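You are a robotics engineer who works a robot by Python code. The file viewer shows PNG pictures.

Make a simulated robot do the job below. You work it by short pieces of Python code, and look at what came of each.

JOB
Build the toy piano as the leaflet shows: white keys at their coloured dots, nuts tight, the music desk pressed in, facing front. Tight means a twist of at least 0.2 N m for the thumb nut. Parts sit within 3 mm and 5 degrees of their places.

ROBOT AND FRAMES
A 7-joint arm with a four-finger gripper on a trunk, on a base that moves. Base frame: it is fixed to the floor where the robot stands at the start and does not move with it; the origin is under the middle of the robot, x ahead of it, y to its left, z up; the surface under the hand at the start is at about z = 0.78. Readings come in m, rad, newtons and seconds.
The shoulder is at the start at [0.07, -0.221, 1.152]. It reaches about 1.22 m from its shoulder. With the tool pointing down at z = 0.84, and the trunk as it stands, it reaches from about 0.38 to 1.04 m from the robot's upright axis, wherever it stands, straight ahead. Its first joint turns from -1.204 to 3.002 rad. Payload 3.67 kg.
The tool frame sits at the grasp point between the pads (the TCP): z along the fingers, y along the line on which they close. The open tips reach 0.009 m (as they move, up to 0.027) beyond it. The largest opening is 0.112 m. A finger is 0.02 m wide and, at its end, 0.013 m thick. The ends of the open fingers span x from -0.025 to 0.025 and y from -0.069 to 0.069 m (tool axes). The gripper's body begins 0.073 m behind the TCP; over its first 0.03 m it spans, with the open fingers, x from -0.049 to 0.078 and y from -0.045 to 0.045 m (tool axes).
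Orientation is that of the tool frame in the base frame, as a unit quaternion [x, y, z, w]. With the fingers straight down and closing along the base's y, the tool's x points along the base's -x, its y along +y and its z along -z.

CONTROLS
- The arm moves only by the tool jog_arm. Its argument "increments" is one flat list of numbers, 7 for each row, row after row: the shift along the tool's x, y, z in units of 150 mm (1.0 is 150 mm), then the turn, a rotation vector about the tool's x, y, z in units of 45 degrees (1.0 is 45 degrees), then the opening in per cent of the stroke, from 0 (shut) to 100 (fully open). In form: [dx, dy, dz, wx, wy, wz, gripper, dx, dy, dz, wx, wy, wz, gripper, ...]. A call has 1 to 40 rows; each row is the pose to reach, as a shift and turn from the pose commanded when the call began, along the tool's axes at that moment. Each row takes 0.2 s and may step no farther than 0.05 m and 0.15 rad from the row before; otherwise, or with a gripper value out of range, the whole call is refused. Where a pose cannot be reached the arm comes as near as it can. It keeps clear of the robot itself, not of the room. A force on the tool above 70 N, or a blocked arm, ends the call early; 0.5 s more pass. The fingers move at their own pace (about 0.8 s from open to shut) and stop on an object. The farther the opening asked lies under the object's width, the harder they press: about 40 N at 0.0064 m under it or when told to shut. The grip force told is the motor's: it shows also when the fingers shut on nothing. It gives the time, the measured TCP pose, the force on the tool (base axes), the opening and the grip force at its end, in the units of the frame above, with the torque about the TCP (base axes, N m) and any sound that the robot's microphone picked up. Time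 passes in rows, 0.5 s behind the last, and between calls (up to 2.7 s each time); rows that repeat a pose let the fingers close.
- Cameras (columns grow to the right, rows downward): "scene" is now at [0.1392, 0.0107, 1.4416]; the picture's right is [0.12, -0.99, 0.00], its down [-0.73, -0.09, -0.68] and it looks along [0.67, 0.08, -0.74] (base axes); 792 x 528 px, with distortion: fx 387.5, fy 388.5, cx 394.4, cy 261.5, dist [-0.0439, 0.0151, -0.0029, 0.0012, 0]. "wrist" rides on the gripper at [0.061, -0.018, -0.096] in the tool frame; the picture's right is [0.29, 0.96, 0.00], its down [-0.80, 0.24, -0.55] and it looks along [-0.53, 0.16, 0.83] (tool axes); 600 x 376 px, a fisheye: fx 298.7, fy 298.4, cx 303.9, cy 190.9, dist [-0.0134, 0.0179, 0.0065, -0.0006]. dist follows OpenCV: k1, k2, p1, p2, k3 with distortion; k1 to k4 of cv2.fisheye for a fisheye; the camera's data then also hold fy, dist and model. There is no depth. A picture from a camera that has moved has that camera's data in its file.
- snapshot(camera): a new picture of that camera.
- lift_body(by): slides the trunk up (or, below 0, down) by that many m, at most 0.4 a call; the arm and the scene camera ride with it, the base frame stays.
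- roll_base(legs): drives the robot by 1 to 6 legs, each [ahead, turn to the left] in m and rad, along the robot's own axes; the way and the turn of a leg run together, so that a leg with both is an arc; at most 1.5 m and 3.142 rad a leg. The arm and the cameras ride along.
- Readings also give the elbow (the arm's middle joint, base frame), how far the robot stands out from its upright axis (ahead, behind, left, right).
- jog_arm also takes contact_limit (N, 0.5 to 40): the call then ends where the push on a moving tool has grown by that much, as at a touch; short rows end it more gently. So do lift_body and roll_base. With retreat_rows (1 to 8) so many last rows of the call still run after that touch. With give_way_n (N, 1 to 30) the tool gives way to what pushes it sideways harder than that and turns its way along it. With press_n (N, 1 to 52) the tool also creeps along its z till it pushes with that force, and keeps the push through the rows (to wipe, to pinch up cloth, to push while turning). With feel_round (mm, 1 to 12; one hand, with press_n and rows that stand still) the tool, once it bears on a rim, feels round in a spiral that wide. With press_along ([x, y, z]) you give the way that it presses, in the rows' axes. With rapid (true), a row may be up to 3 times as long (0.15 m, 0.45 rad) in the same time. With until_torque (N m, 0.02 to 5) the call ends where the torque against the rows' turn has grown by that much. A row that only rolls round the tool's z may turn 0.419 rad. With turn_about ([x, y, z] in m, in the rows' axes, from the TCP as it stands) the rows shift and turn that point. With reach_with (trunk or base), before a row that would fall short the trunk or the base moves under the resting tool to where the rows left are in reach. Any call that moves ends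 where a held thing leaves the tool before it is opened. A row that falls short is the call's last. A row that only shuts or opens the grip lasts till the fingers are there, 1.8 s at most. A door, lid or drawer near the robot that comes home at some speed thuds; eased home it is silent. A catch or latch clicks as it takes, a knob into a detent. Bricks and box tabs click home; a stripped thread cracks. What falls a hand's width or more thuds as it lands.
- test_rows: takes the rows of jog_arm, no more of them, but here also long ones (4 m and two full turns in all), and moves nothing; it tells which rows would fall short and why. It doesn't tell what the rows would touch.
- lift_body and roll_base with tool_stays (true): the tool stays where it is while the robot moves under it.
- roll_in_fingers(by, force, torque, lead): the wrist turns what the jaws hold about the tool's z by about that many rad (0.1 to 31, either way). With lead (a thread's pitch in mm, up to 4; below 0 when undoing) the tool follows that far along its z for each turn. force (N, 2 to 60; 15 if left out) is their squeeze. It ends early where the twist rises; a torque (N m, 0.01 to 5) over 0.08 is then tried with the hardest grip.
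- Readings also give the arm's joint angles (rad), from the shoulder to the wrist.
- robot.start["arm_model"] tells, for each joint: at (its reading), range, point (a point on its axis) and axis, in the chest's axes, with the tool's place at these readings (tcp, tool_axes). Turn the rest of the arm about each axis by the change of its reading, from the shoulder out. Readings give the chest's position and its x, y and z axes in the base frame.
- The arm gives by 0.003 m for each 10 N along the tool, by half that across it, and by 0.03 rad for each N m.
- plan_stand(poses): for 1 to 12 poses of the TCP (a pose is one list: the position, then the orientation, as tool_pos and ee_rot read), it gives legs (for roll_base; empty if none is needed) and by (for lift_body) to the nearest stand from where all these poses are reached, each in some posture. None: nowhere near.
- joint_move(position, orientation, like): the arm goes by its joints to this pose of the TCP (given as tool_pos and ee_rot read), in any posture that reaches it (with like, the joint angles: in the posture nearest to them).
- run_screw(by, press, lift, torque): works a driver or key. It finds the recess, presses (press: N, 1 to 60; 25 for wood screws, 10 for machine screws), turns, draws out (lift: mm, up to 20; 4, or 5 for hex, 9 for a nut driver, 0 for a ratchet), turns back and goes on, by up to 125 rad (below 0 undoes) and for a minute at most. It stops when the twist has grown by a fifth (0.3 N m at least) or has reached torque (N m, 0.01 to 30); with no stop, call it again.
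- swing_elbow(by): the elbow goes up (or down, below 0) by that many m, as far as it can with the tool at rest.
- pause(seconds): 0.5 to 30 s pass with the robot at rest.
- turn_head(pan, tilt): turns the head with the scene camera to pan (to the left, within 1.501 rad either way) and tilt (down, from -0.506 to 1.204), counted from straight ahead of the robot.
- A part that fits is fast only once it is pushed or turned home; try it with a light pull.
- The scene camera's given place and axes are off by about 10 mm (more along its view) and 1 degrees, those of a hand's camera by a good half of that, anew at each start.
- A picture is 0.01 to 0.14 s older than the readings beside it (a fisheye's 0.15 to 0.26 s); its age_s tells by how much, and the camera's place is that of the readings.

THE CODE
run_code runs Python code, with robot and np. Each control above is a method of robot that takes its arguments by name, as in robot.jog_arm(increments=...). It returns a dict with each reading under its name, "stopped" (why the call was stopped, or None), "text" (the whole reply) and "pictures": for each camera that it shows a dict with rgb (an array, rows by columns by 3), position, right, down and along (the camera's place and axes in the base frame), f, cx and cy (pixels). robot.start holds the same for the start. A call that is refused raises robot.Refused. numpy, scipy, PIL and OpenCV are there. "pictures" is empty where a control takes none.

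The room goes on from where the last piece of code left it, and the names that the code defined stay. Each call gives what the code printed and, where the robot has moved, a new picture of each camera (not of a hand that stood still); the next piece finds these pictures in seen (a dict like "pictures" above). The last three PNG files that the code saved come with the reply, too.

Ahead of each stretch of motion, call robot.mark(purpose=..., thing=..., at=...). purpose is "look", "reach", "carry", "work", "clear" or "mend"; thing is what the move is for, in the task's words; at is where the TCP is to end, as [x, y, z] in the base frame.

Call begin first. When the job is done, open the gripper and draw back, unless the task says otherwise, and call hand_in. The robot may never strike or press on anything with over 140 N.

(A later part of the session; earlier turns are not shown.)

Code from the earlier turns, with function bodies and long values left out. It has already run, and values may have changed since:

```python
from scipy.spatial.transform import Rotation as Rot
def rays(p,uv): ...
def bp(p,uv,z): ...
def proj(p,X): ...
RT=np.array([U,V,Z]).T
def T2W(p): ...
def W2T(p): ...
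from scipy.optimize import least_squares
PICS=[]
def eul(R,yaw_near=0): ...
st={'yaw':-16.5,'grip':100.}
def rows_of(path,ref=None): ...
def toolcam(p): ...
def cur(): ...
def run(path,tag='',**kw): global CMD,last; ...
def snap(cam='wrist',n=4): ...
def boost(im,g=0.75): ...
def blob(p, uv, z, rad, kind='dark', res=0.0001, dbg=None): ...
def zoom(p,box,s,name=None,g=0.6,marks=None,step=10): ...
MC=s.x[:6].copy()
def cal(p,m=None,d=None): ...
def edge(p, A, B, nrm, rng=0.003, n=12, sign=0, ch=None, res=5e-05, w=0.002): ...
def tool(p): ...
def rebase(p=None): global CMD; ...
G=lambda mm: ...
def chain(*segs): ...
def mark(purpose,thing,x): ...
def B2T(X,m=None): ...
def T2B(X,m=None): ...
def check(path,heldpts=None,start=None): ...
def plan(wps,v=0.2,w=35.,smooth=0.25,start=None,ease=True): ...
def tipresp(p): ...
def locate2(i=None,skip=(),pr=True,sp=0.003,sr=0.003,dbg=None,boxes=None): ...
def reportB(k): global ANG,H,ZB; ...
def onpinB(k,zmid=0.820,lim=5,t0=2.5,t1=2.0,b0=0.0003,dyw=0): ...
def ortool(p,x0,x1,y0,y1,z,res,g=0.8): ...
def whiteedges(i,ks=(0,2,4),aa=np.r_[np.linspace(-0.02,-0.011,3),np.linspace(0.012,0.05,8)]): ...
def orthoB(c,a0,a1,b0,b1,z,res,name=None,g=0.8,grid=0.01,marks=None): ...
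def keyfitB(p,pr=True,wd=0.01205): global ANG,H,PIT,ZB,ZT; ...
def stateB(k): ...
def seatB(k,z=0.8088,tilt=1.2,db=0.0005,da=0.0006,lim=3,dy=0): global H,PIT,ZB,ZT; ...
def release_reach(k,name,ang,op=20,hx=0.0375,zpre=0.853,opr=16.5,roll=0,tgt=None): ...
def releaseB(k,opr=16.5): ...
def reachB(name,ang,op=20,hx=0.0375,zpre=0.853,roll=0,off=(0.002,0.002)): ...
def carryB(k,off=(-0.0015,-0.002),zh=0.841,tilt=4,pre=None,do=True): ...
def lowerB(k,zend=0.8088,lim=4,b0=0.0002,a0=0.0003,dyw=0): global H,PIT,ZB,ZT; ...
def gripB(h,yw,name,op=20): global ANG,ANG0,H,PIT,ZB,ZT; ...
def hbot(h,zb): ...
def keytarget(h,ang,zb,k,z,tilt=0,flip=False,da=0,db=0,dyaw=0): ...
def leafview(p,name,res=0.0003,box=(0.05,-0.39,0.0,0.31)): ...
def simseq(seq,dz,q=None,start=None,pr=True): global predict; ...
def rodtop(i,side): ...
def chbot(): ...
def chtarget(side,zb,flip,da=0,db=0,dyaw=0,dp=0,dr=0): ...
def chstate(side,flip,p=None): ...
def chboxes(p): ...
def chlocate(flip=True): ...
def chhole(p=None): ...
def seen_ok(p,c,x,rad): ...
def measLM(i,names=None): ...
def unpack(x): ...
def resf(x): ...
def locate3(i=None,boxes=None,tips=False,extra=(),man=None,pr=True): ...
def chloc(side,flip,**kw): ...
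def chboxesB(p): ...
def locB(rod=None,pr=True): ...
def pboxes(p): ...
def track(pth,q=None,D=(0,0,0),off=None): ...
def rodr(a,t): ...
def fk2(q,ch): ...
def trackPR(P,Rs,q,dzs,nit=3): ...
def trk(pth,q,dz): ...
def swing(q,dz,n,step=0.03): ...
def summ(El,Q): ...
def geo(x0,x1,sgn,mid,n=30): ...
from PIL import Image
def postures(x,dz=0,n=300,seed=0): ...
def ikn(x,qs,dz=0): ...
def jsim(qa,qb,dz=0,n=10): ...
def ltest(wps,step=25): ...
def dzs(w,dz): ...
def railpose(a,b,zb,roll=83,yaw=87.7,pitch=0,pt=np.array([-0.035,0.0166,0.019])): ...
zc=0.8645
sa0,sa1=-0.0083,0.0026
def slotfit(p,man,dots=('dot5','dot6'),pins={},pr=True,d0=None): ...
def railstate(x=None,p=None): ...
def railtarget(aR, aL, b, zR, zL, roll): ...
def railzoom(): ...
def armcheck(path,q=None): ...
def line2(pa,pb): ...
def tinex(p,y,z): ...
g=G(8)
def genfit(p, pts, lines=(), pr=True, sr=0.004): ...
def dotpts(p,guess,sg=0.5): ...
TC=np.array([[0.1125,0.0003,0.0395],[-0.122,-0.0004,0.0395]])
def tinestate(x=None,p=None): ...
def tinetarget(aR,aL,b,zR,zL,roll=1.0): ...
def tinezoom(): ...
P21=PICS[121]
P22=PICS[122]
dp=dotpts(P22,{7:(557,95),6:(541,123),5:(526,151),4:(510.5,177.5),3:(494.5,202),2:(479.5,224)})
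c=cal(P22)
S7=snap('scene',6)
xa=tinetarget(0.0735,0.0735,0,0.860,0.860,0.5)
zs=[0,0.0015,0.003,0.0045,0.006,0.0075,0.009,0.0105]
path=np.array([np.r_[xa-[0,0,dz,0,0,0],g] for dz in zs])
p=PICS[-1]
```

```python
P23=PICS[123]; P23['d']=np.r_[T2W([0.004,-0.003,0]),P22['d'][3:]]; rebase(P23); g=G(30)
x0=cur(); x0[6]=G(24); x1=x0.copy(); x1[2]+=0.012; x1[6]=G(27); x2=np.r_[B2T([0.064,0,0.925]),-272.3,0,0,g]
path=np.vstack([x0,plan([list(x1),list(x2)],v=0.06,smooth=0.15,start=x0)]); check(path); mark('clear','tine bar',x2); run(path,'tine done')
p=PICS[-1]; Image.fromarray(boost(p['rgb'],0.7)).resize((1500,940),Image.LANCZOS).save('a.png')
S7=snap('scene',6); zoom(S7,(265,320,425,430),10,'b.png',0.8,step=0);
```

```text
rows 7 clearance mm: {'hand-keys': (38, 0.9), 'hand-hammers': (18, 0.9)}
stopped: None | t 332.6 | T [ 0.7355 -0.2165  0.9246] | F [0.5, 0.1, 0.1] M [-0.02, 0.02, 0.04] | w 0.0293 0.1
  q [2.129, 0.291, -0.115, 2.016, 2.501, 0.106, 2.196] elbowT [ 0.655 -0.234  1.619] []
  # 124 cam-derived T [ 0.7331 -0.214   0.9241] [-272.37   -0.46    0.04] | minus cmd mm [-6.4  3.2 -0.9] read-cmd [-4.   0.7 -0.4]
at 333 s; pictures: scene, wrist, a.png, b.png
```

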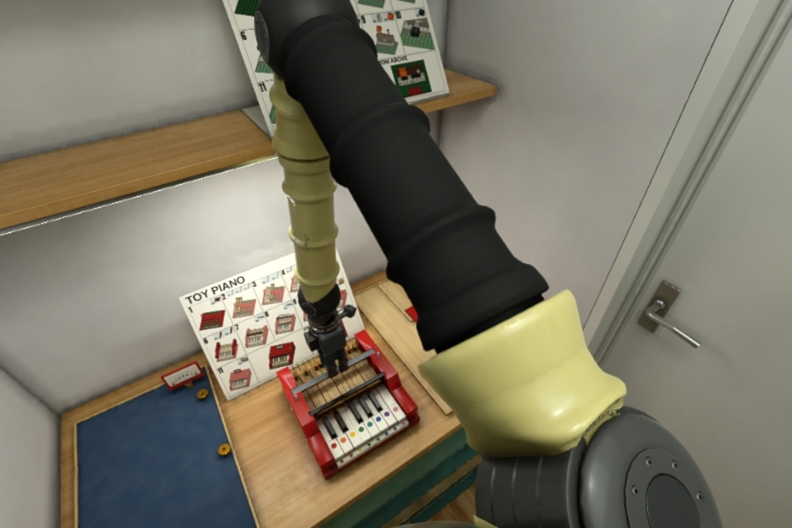

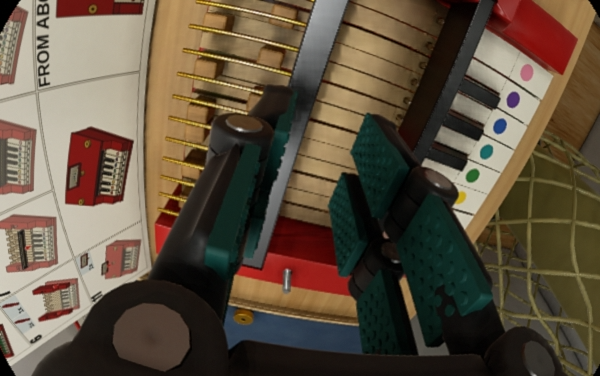

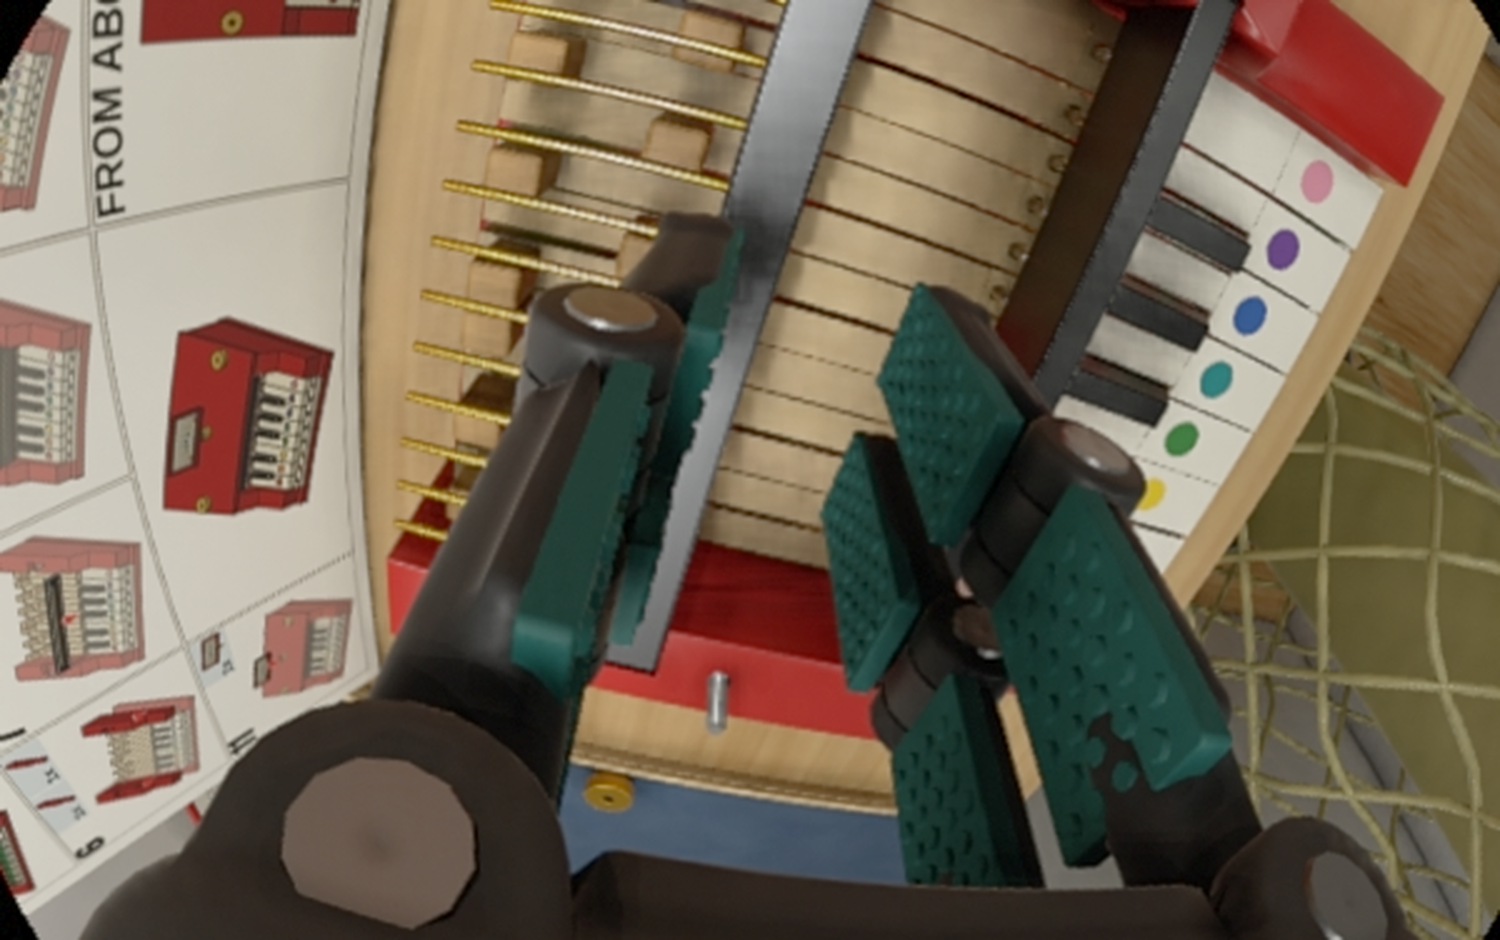

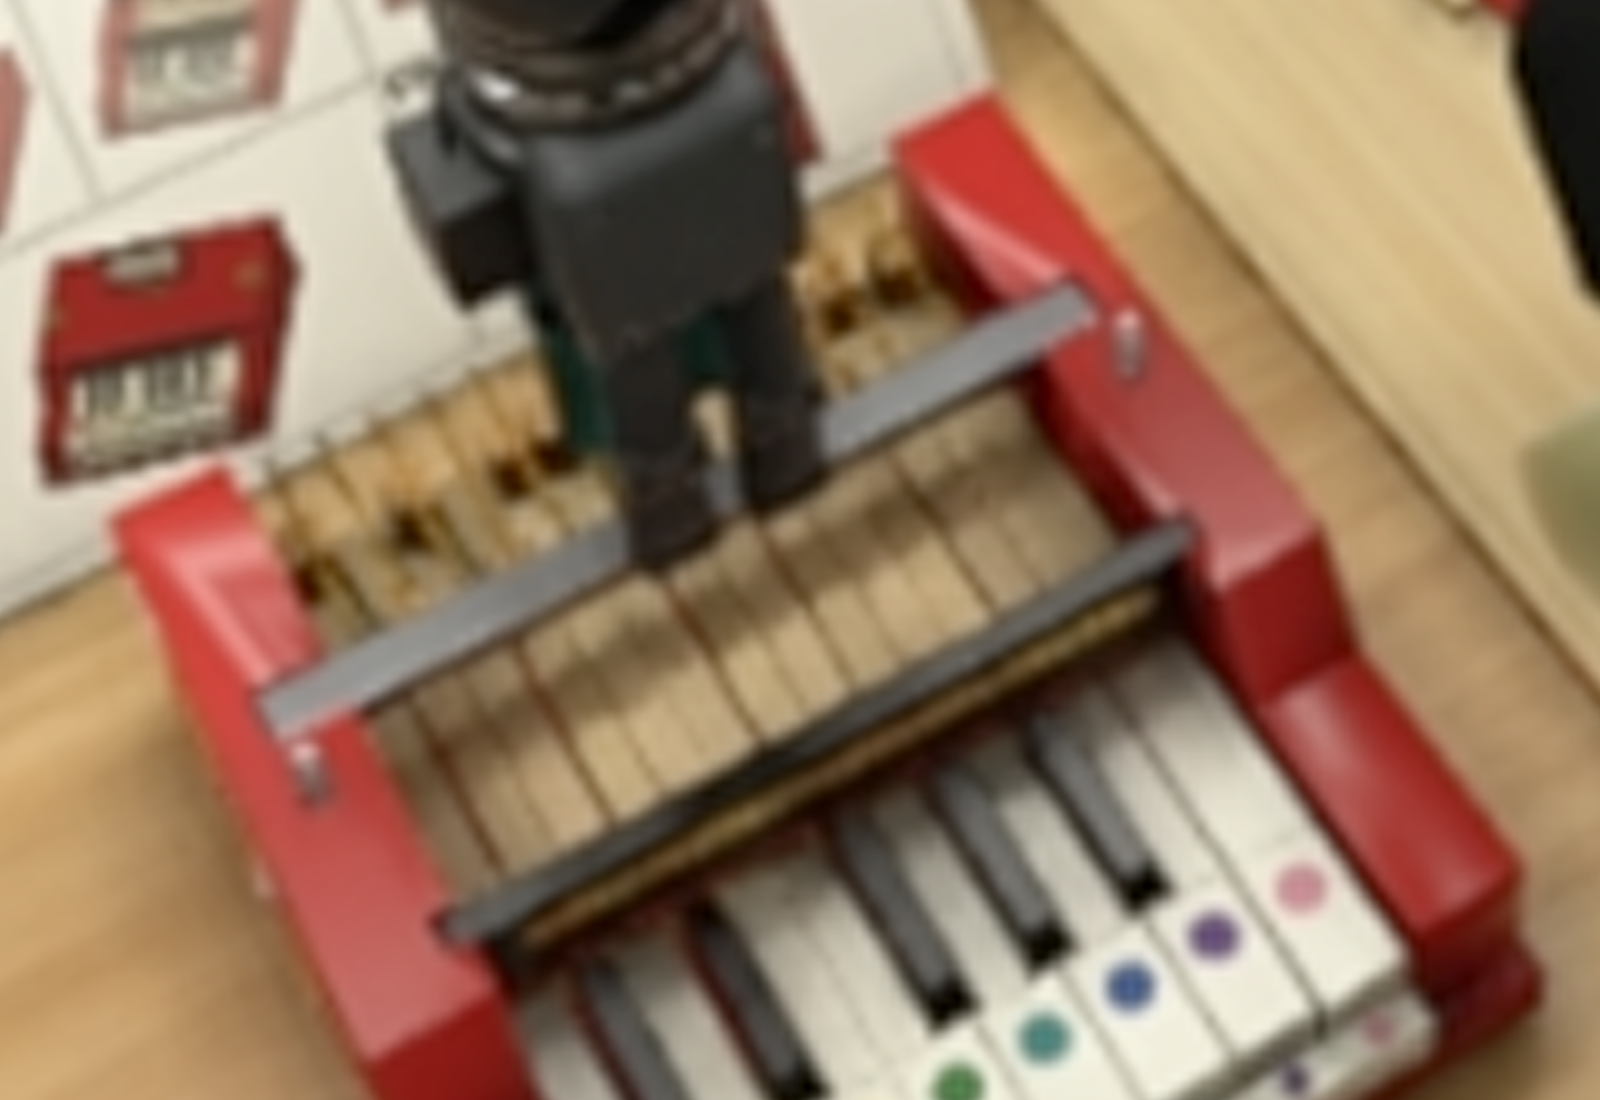

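```python
P24=PICS[124]
a=zoom(P24,(235,220,365,335),7,None,0.6); b=zoom(P24,(450,0,590,115),7,None,0.6); Image.fromarray(np.hstack([a,b])).save('b.png')
a=zoom(PICS[99],(470,130,560,200),10,None,0.7); b=zoom(PICS[105],(470,235,560,305),10,None,0.7); c_=zoom(PICS[119],(0,50,90,120),10,None,0.7); d_=zoom(PICS[107],(470,270,560,340),10,None,0.7)
Image.fromarray(np.vstack([np.hstack([a,b]),np.hstack([c_,d_])])).save('a.png')
Image.fromarray(boost(PICS[98]['rgb'],0.7)).resize((1500,940),Image.LANCZOS).save('c.png')
```

```text
at 333 s; pictures: b.png, a.png, c.png
```

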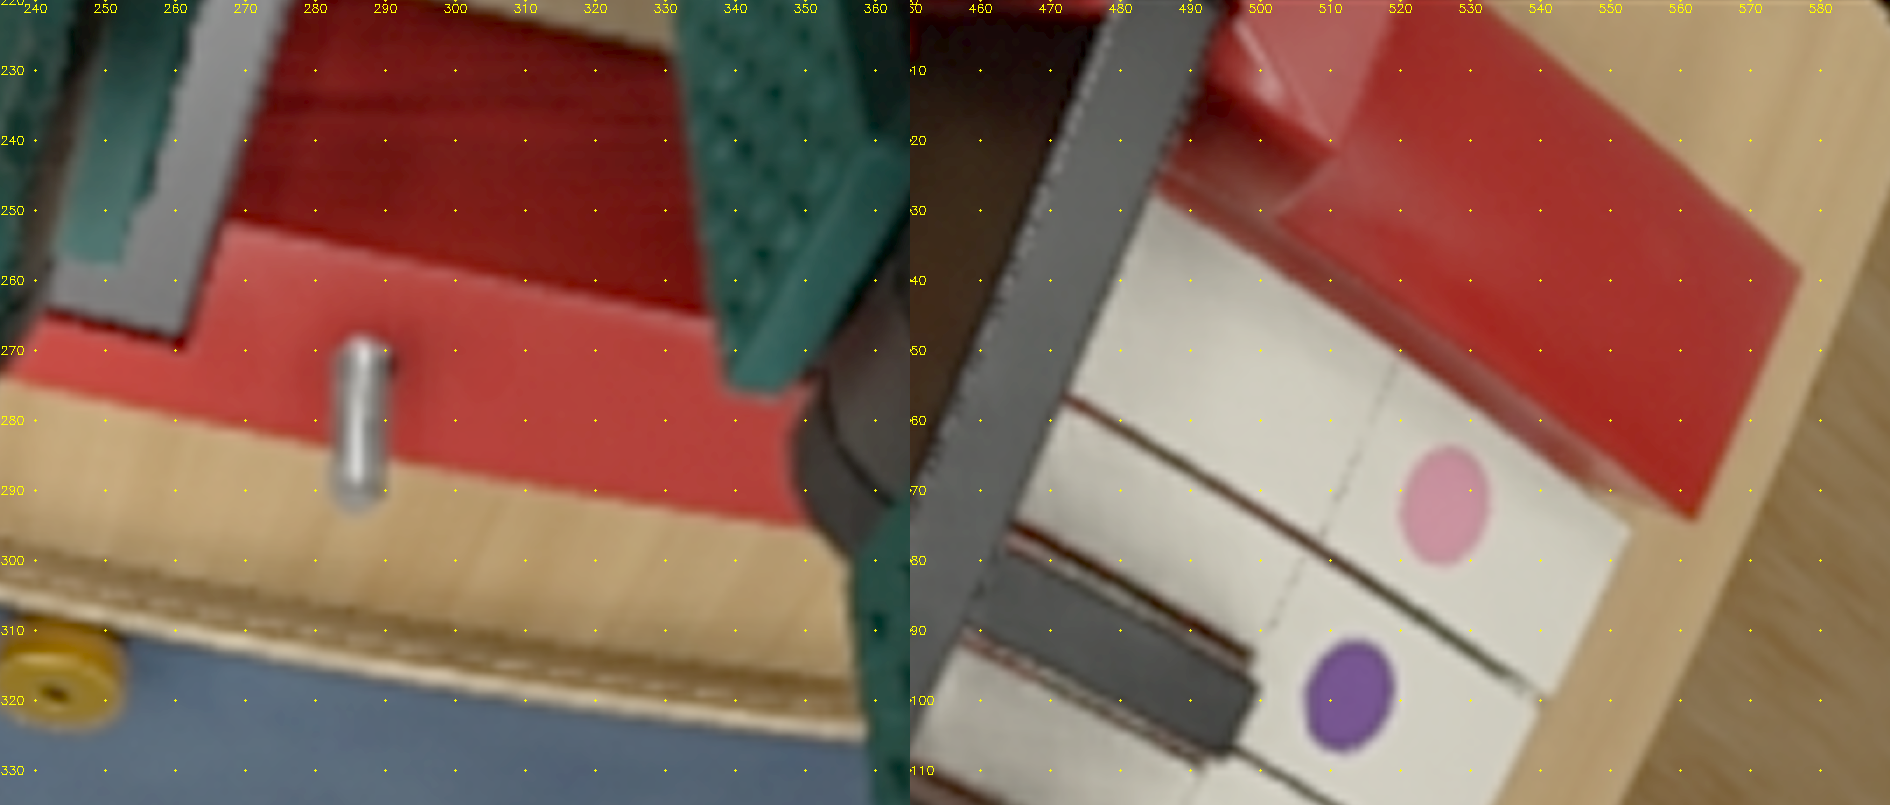

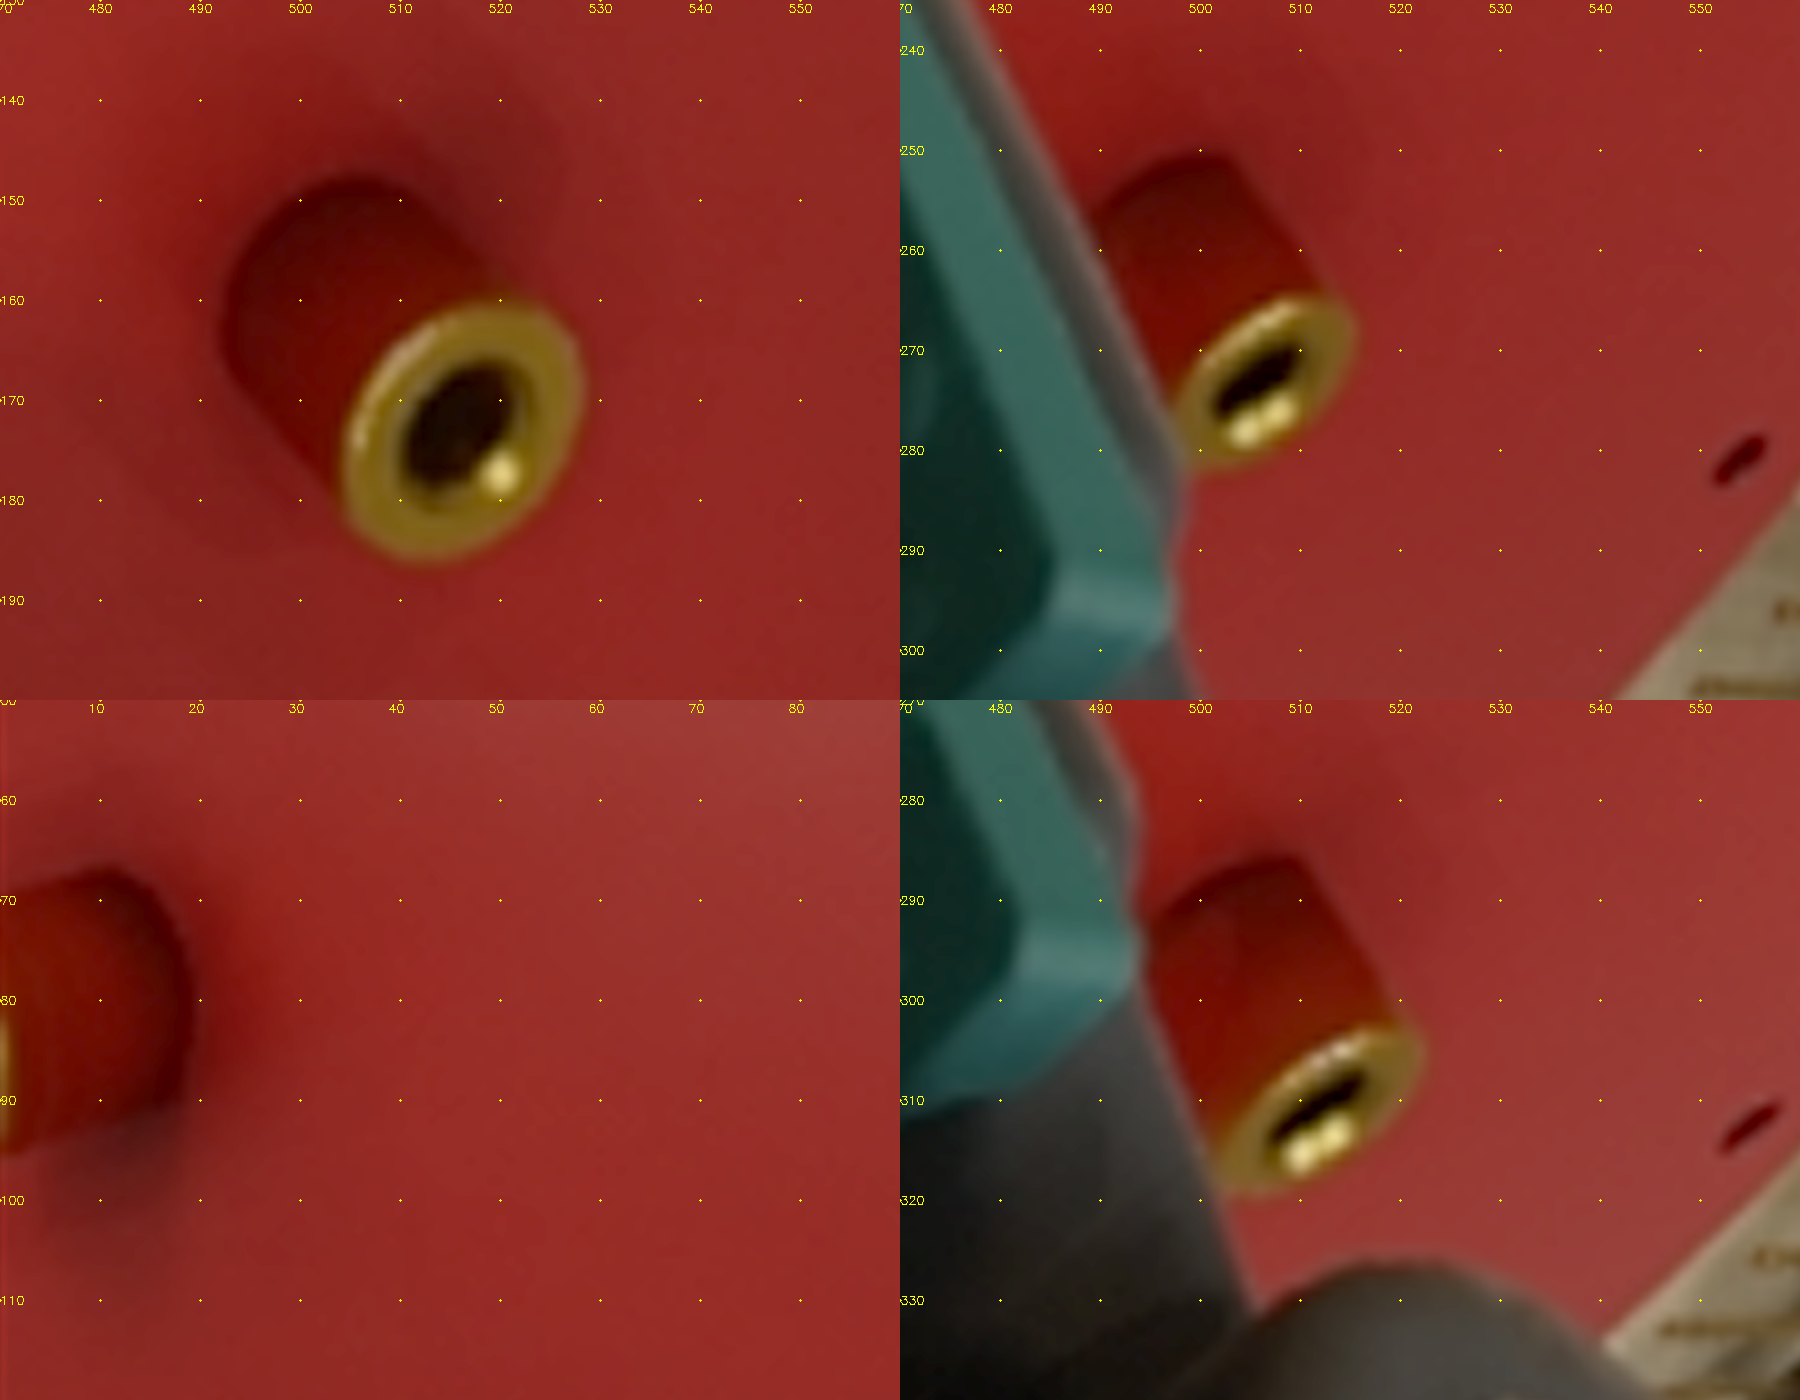

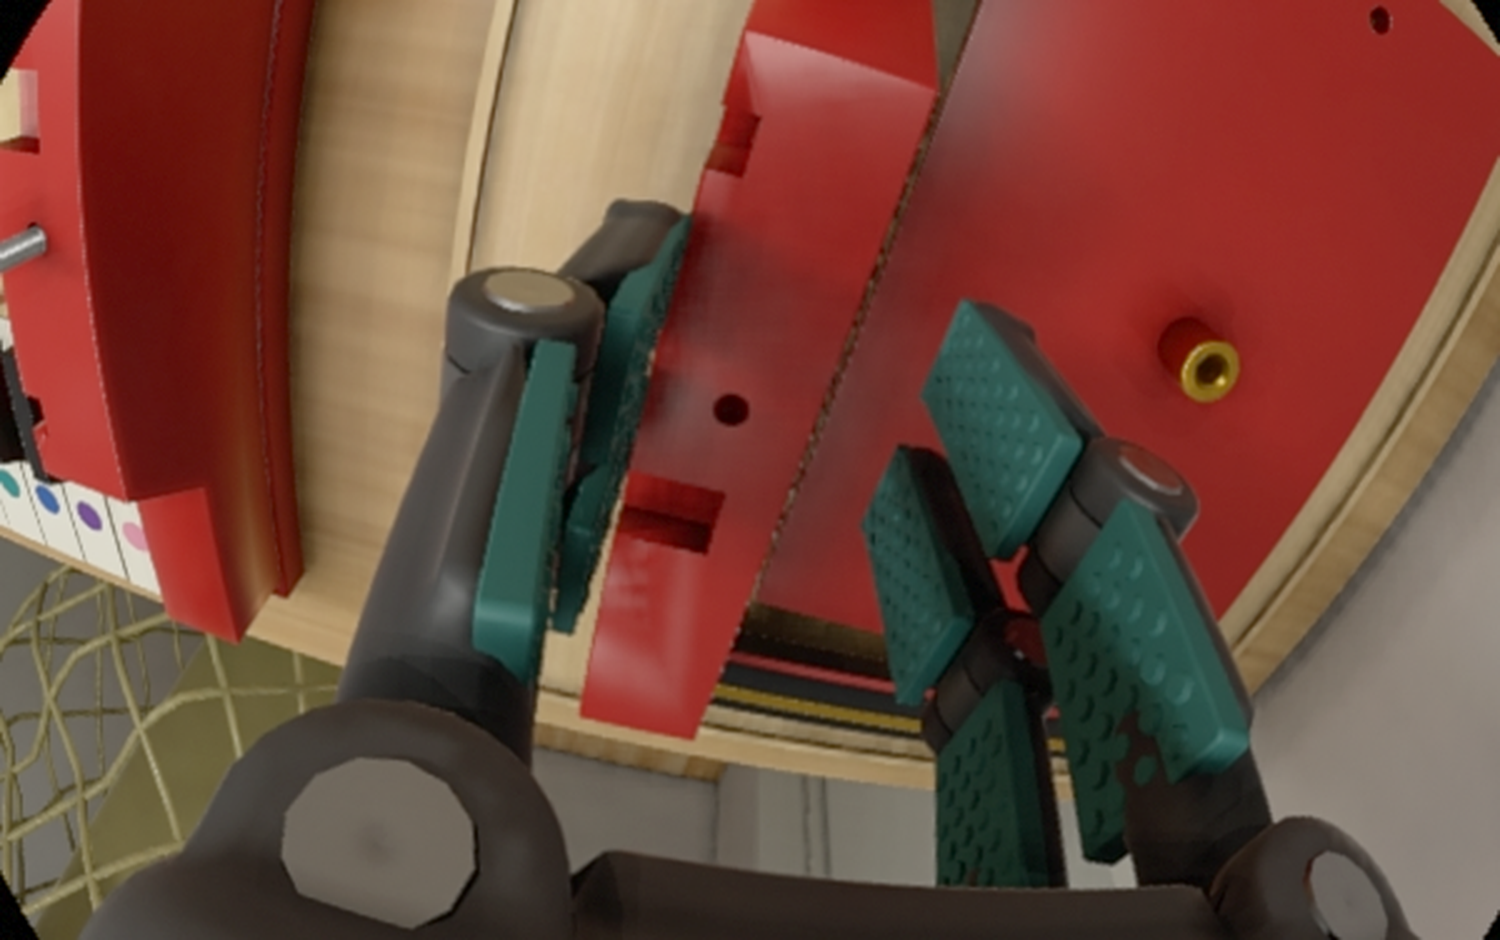

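```python
dp=dotpts(P24,{7:(526,72),6:(513,99),5:(500,126),4:(486.5,152),3:(473,175.5)})
genfit(P24,dp+[('rodLtop',(0.0459,0.1148,0.8838),(285.8,290.7),0.5),('rodLbase',(0.0459,0.1148,zc),(286.8,270.4),0.5),('notchL',(0.0648,0.1186,zc),(261.5,270.3),0.7)],
   [((270,251.8),1,0.098,zc,0.4),((334,265.5),1,0.098,zc,0.4),((240,275.3),1,0.1315,zc,0.4),((348,295.3),1,0.1315,zc,0.4)])
LO={99:dict(S=(516.3,173.2),hR=(592,18.3)),98:dict(S=(484,148.3),hR=(552.3,8)),105:dict(S=(506.3,273.4),hR=(554,281),BL=(405.3,86.5),FL=(311,309),FR=(526,321.5)),107:dict(S=(512,311),hR=(555,312.7),FL=(299,340.7)),115:dict(hR=(105.8,111.3),FR=(132.8,210.7)),106:dict(hL=(333,335.5),BR=(589,272)),86:dict(hL=(571,136.3),FL=(597.5,183))}
def lidpts(m):
    ha,af,ab,hb,hs,hh=m
    return dict(S=(0,0,hs),hR=(ha,-hh,0),hL=(ha,hh,0),BL=(ab,hb,0),BR=(ab,-hb,0),FL=(af,hb,0),FR=(af,-hb,0))
def f(x):
    R=Rot.from_euler('ZYX',x[3:6],degrees=True).as_matrix(); L=lidpts(x[6:12]); r=[]
    for k,(i,ob) in enumerate(LO.items()):
        d=x[12+6*k:18+6*k]; c=cal(PICS[i],MC,d); r+=[d[:3]/0.0015,d[3:]/0.003]
        r.append((proj(c,T2W(np.array([L[n] for n in ob])@R.T+x[:3]))-np.array(list(ob.values()))).ravel()/0.5)
    return np.concatenate(r)
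r=least_squares(f,np.r_[0.73,-0.605,0.8,89,5,0,-0.018,-0.086,0.086,0.131,0.018,0.114,np.zeros(6*len(LO))],x_scale=np.r_[[1e-3]*3,[1]*3,[1e-3]*(6+6*len(LO))],loss='soft_l1')
LX=r.x[:12]; print(LX.round(4),np.abs(r.fun).max().round(1),np.sqrt((r.fun**2).mean()).round(2))
RL=Rot.from_euler('ZYX',LX[3:6],degrees=True).as_matrix(); print({k:(RL@np.array(v)+LX[:3]).round(4).tolist() for k,v in lidpts(LX[6:]).items()})
Rg=RL@np.array([[0,-1,0],[-1,0,0],[0,0,-1.]]).T; print(eul(RT@Rg,-182))
c=cal(PICS[99],d=np.zeros(6)); zs=(RL@[0,0,LX[10]]+LX[:3])[2]; E=W2T(bp(c,[(528.5,168),(504,178),(519,160),(512,186.5),(508,165),(524.5,180.5)],zs)); print(np.linalg.norm(E[:,:2]-E[:,:2].mean(0),axis=1))
```

```text
{'dot7': [0.0, 0.6], 'dot6': [0.5, -1.1], 'dot5': [-0.7, -0.1], 'dot4': [-0.0, -0.2], 'dot3': [-0.2, 0.1], 'rodLtop': [-0.0, 0.5], 'rodLbase': [0.1, 0.8], 'notchL': [0.1, -1.1]} lines [-0.1  1.3  0.4 -0.8] 
 true [ 0.7374 -0.2172  0.9247] B [ 0.0619 -0.      0.9247] [-272.3    -0.36    0.14] d [ 4.3 -3.1  0.6] [ 0.1  -0.1   0.07]
[ 0.7303 -0.6064  0.8006 89.191   4.2842 -0.3733 -0.0158 -0.0804  0.0902  0.1294  0.018   0.1115] 1.5 0.31
{'S': [0.7302, -0.605, 0.8186], 'hR': [0.8416, -0.6236, 0.8025], 'hL': [0.6186, -0.6206, 0.8011], 'BL': [0.6022, -0.5146, 0.7931], 'BR': [0.861, -0.5181, 0.7947], 'FL': [0.5998, -0.6848, 0.8058], 'FR': [0.8586, -0.6883, 0.8075]}
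[-180.7812   -0.3722   -4.2843]
[0.0096 0.0092 0.009  0.0095 0.0104 0.0107]
at 333 s; pictures: none, as the robot has not moved
```

```python
P24c=cal(P24); CMD=toolcam(P24); st['yaw']=eul(CMD[1],st['yaw'])[0]; g=G(34)
nL=RL[:,2]; xg=np.r_[LX[:3]+nL*0.0295,-180.8,-0.37,-4.28,g]; xp=xg.copy(); xp[:3]+=nL*0.024
w=[[0.735,-0.30,0.94,-255,0,0,g],[0.731,-0.54,0.925,-190,0,-3,g],[xp[0],xp[1]+0.002,0.88,-180.8,-0.37,-4.28,g],list(xp)+[0.08]]
path=plan(w,v=0.22,w=40); check(path); El,Q=armcheck(path)
print(robot.test_rows(increments=rows_of(np.vstack([path,xg]),CMD))['text'])
```

```text
rows 17 clearance mm: {'hand-rodR': (25, 2.9), 'hand-lid': (3, 17.0)}
elbow end [ 0.483 -0.617  1.486] min v -0.618 max u 0.654 q end [ 2.26  1.17 -0.16  1.64  1.82  0.53  0.4 ] limit margin [0.55 0.72 2.3  0.5  0.39 1.46 0.84]
forearm clearance {'shelf': (np.float64(0.087), 0), 'wallR': (np.float64(0.108), 14)}
every row is in reach
at 333 s; pictures: scene, wrist
```

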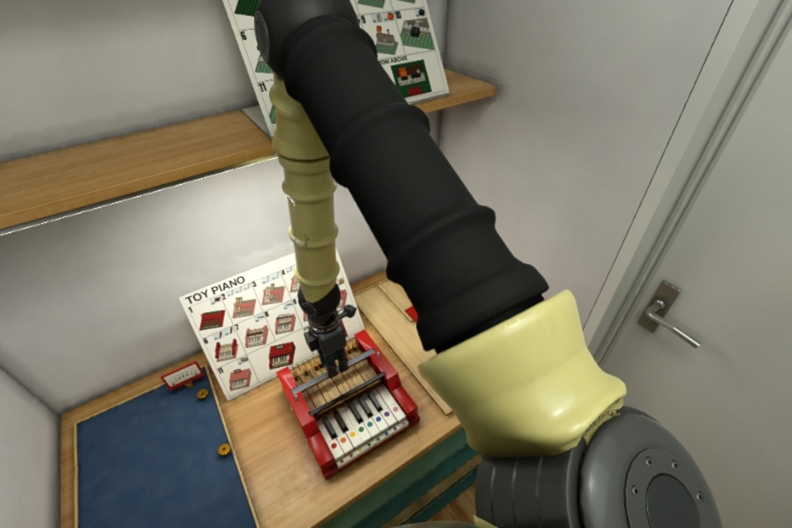

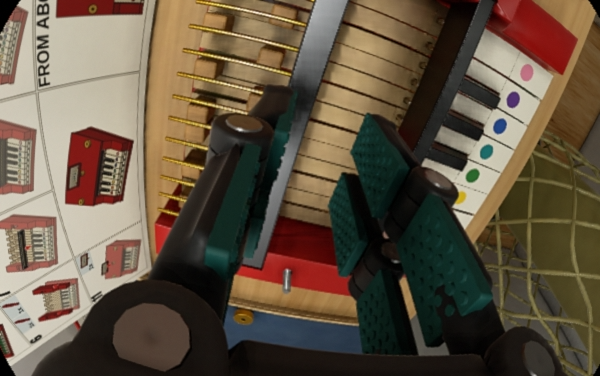

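```python
mark('reach','lid',path[-1]); run(path,'lid pre')
p=PICS[-1]; Image.fromarray(boost(p['rgb'],0.7)).resize((1500,940),Image.LANCZOS).save('a.png'); zoom(p,(270,90,380,190),9,'b.png',0.7);
```

```text
stopped: None | t 336.5 | T [ 0.733  -0.607   0.8564] | F [-0.8, 0.4, 0.2] M [0.01, -0.03, 0.02] | w 0.0332 0.1
  q [2.297, 1.129, -0.206, 1.686, 1.785, 0.517, 0.469] elbowT [ 0.489 -0.608  1.501] []
  # 125 cam-derived T [ 0.7314 -0.6065  0.8546] [-180.92   -0.34   -4.27] | minus cmd mm [ 1.4 -4.2  0.7] read-cmd [ 3.  -4.6  2.4]
at 336 s; pictures: scene, wrist, a.png, b.png
```

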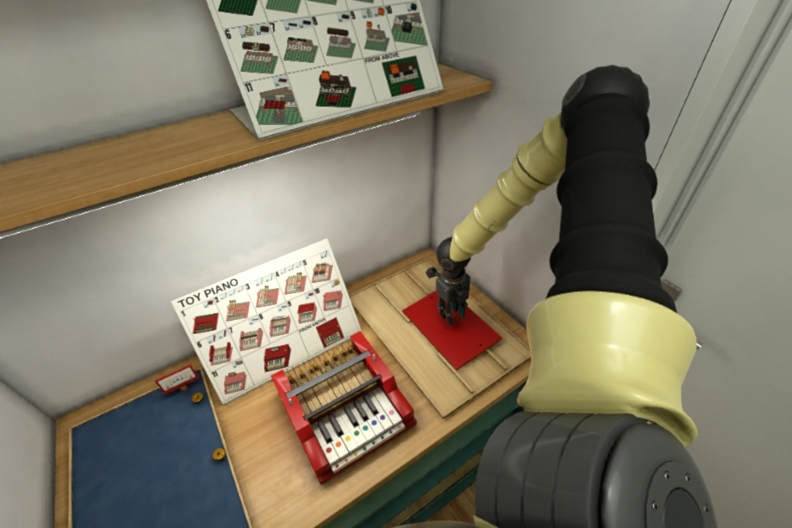

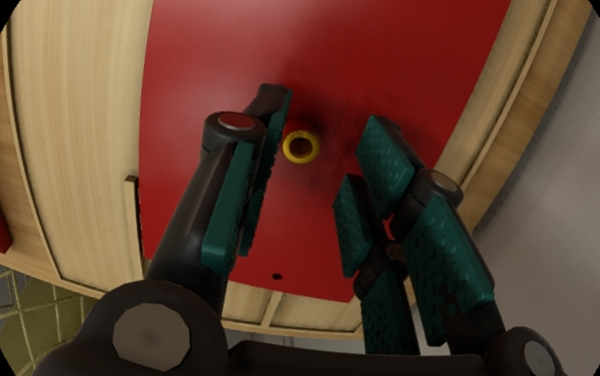

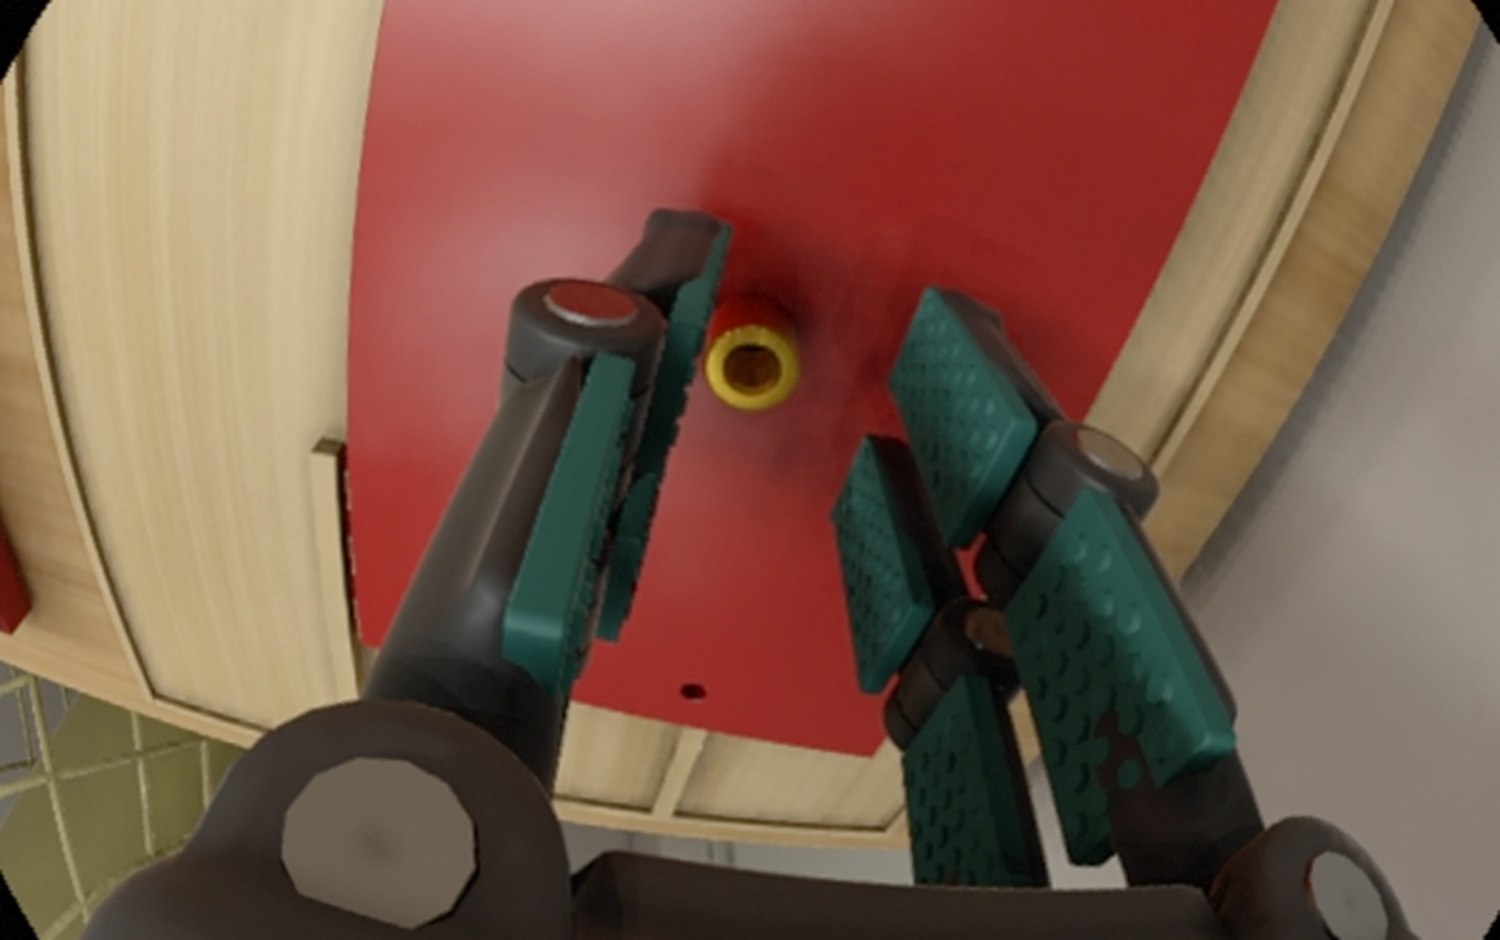

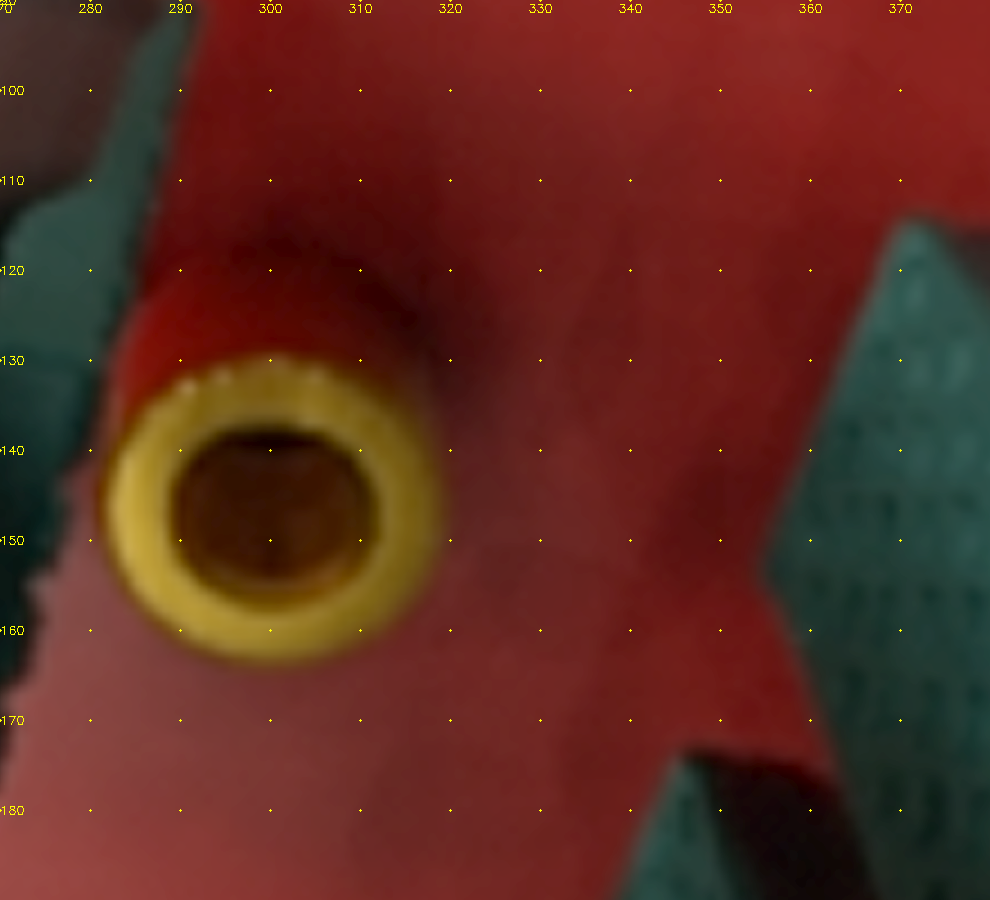

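```python
P25=PICS[125]
def redge(c,A,B,n,num=14,rng=0.004):
    # edge points (pixels) of the red lid along the segment A-B (T frame), n outward
    E,S=edge(c,A,B,n,rng,num,sign=-1,ch=(1,-1,0)); return proj(c,T2W(E)),S
def handmask(p,uv):
    im=p['rgb'].astype(float); ok=[]
    for x,y in uv:
        if not(4<x<595 and 4<y<371): ok.append(False); continue
        w=im[int(y)-4:int(y)+6,int(x)-4:int(x)+6].reshape(-1,3); ok.append(bool(((w[:,1]>w[:,0]+3)).mean()<0.02 and (w.max(1)<45).mean()<0.05))
    return np.array(ok)
def lidedges(p,x,c=None):
    c=cal(p) if c is None else c; R=Rot.from_euler('ZYX',x[3:6],degrees=True).as_matrix(); ha,af,ab,hb=x[6:10]; out=[]
    for nm,A,B,n in(('F',(af,-0.10,0),(af,0.12,0),(-1,0,0)),('B',(ab,-0.10,0),(ab,0.12,0),(1,0,0)),('L',(af+0.005,hb,0),(ab-0.005,hb,0),(0,1,0))):
        uv,S=redge(c,R@A+x[:3],R@B+x[:3],R@np.array(n,float),24); ok=handmask(p,uv)&(S>0.5*np.percentile(S,85)); out+=[(nm,u) for u in uv[ok]]
    return out
ed=lidedges(P25,LX); print(len(ed))
q,dd=blob(cal(P25),np.array([277,276.5]),0.801,0.0035); print(q,dd)
LO[125]=dict(S=(300.3,146.6),hL=tuple(q))
def edres(c,ed,x):
    R=Rot.from_euler('ZYX',x[3:6],degrees=True).as_matrix(); o=(W2T(c['position'])-x[:3])@R; D=W2T(rays(c,np.array([e[1] for e in ed])))@R; t=-o[2]/D[:,2]; X=o+D*t[:,None]
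    ha,af,ab,hb=x[6:10]; return np.array([{'F':X[k,0]-af,'B':X[k,0]-ab,'L':X[k,1]-hb}[e[0]] for k,e in enumerate(ed)])/t*298
def f(x):
    R=Rot.from_euler('ZYX',x[3:6],degrees=True).as_matrix(); L=lidpts(x[6:12]); r=[]
    for k,(i,ob) in enumerate(LO.items()):
        d=x[12+6*k:18+6*k]; c=cal(PICS[i],MC,d); r+=[d[:3]/0.0015,d[3:]/0.003]
        r.append((proj(c,T2W(np.array([L[n] for n in ob])@R.T+x[:3]))-np.array(list(ob.values()))).ravel()/0.5)
        if i==125: r.append(edres(c,ed,x)/0.7)
    return np.concatenate(r)
r=least_squares(f,np.r_[LX,np.zeros(6*len(LO))],x_scale=np.r_[[1e-3]*3,[1]*3,[1e-3]*(6+6*len(LO))],loss='soft_l1')
LX=r.x[:12]; P25['d']=r.x[-6:]; print(LX.round(4),np.abs(r.fun).max().round(1),np.sqrt((r.fun**2).mean()).round(2),(P25['d']*1e3).round(1))
RL=Rot.from_euler('ZYX',LX[3:6],degrees=True).as_matrix(); t,R=tool(P25); print('socket base in tool',((T2W(LX[:3])-t)@R).round(4)); print(edres(cal(P25),ed,LX).round(1))
Rg=RL@np.array([[0,-1,0],[-1,0,0],[0,0,-1.]]).T; print(eul(RT@Rg,-182),eul(R,-182))
zoom(P25,(0,0,600,376),2.5,'a.png',0.7,marks=[e[1] for e in ed],step=0);
```

```text
36
[276.5563 276.2134] 0.0071493546
[ 0.73   -0.606   0.8013 88.8611  4.3601 -0.0929 -0.0151 -0.0794  0.0895  0.1295  0.0175  0.1118] 1.5 0.37 [ 1.1 -0.8 -0.1 -0.6 -1.   2.7]
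socket base in tool [-0.0026 -0.0056  0.0529]
[ 0.1 -0.   0.  -0.1  0.  -0.1 -0.   0.   0.  -0.   0.1 -0.  -0.1 -0.1 -0.1 -0.2 -0.   0.1 -0.1  0.2 -0.   0.3 -0.3 -0.3 -0.2 -0.1 -0.   0.   0.1  0.2  0.2  0.2  0.1  0.1 -0.2 -0.1]
[-181.1319   -0.0926   -4.3601] [-180.7676   -0.3835   -4.3177]
at 336 s; pictures: a.png
```

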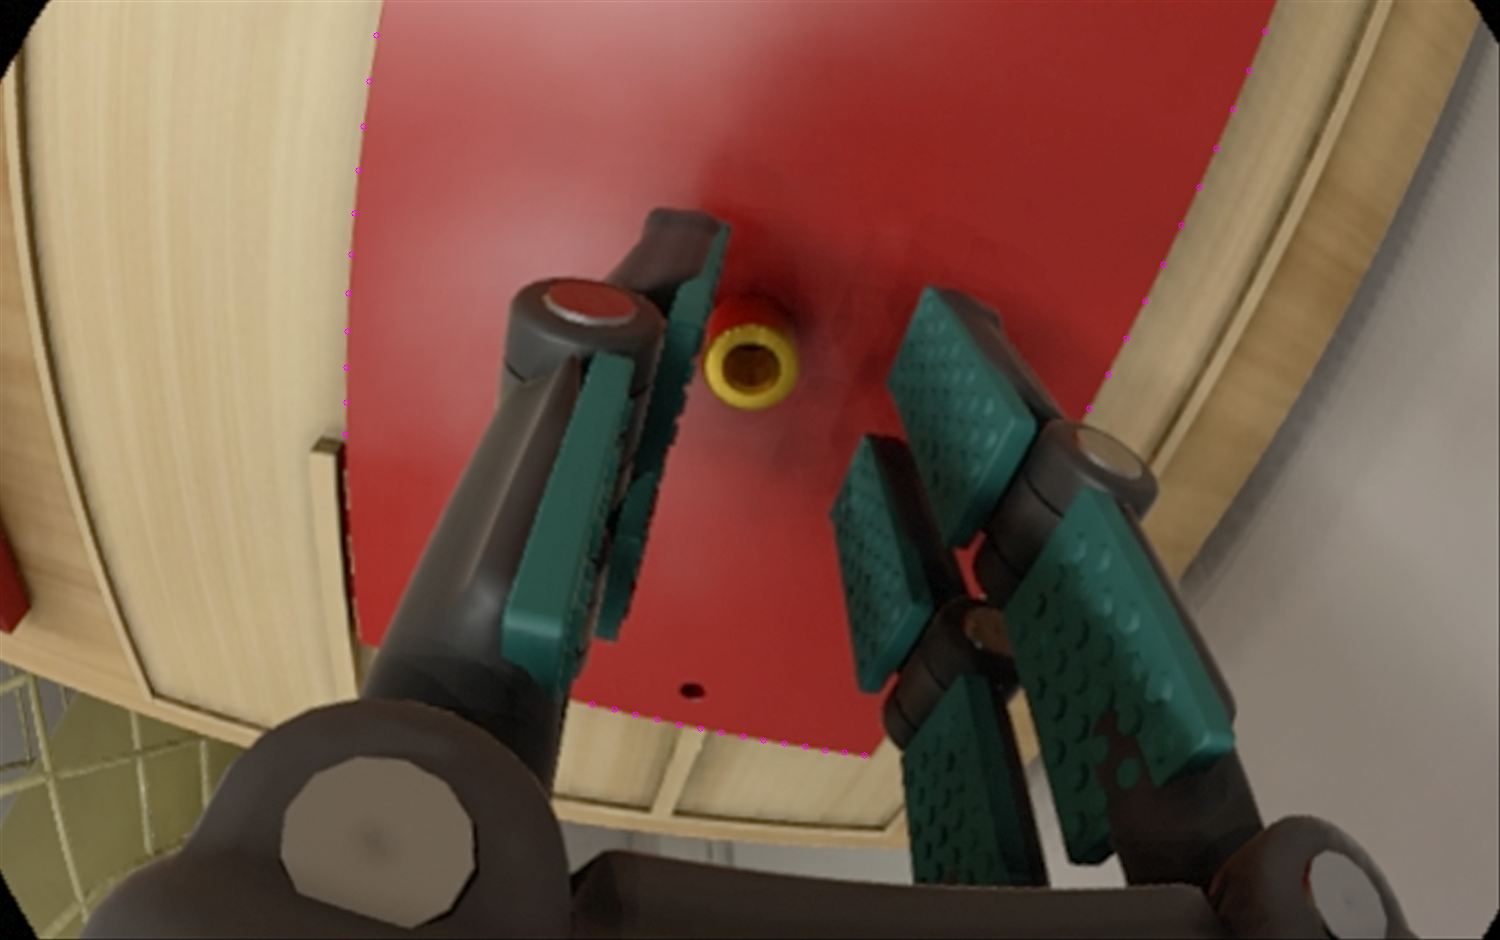

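```python
rebase(P25); nL=RL[:,2]; g=G(30)
xg=np.r_[LX[:3]+nL*0.0300,-181.1,-0.09,-4.36,g]; x1=xg.copy(); x1[:3]+=nL*0.017
path=chain(([list(x1),list(xg)+[0.03]],dict(v=0.035,smooth=0.15)),('grip',G(7),3)); print(path.round(4)[[0,2,4,-1]]); mark('reach','lid',xg); run(path,'lid grip')
p=PICS[-1]; Image.fromarray(boost(p['rgb'],0.7)).resize((1500,940),Image.LANCZOS).save('a.png'); zoom(p,(270,110,390,220),8,'b.png',0.7);
```

```text
[[   0.7312   -0.6053    0.8517 -180.9167   -0.2519   -4.3367   28.7041]
 [   0.73     -0.6031    0.8403 -181.1      -0.09     -4.36     26.738 ]
 [   0.73     -0.6037    0.8315 -181.1      -0.09     -4.36     26.738 ]
 [   0.73     -0.6038    0.8312 -181.1      -0.09     -4.36      6.2389]]
stopped: None | t 339.0 | T [ 0.7318 -0.602   0.8321] | F [2.2, 0.3, 1.4] M [-0.03, 0.0, 0.02] | w 0.0152 30.2
  q [2.178, 1.161, -0.106, 1.63, 1.799, 0.508, 0.436] elbowT [ 0.491 -0.613  1.474] ['mean force: [1.05, 0.02, 1.8]']
  # 126 cam-derived T [ 0.7301 -0.6003  0.8312] [-181.04   -0.2    -4.2 ] | minus cmd mm [ 0.   3.4 -0.1] read-cmd [1.7 1.7 0.9]
at 339 s; pictures: scene, wrist, a.png, b.png
```

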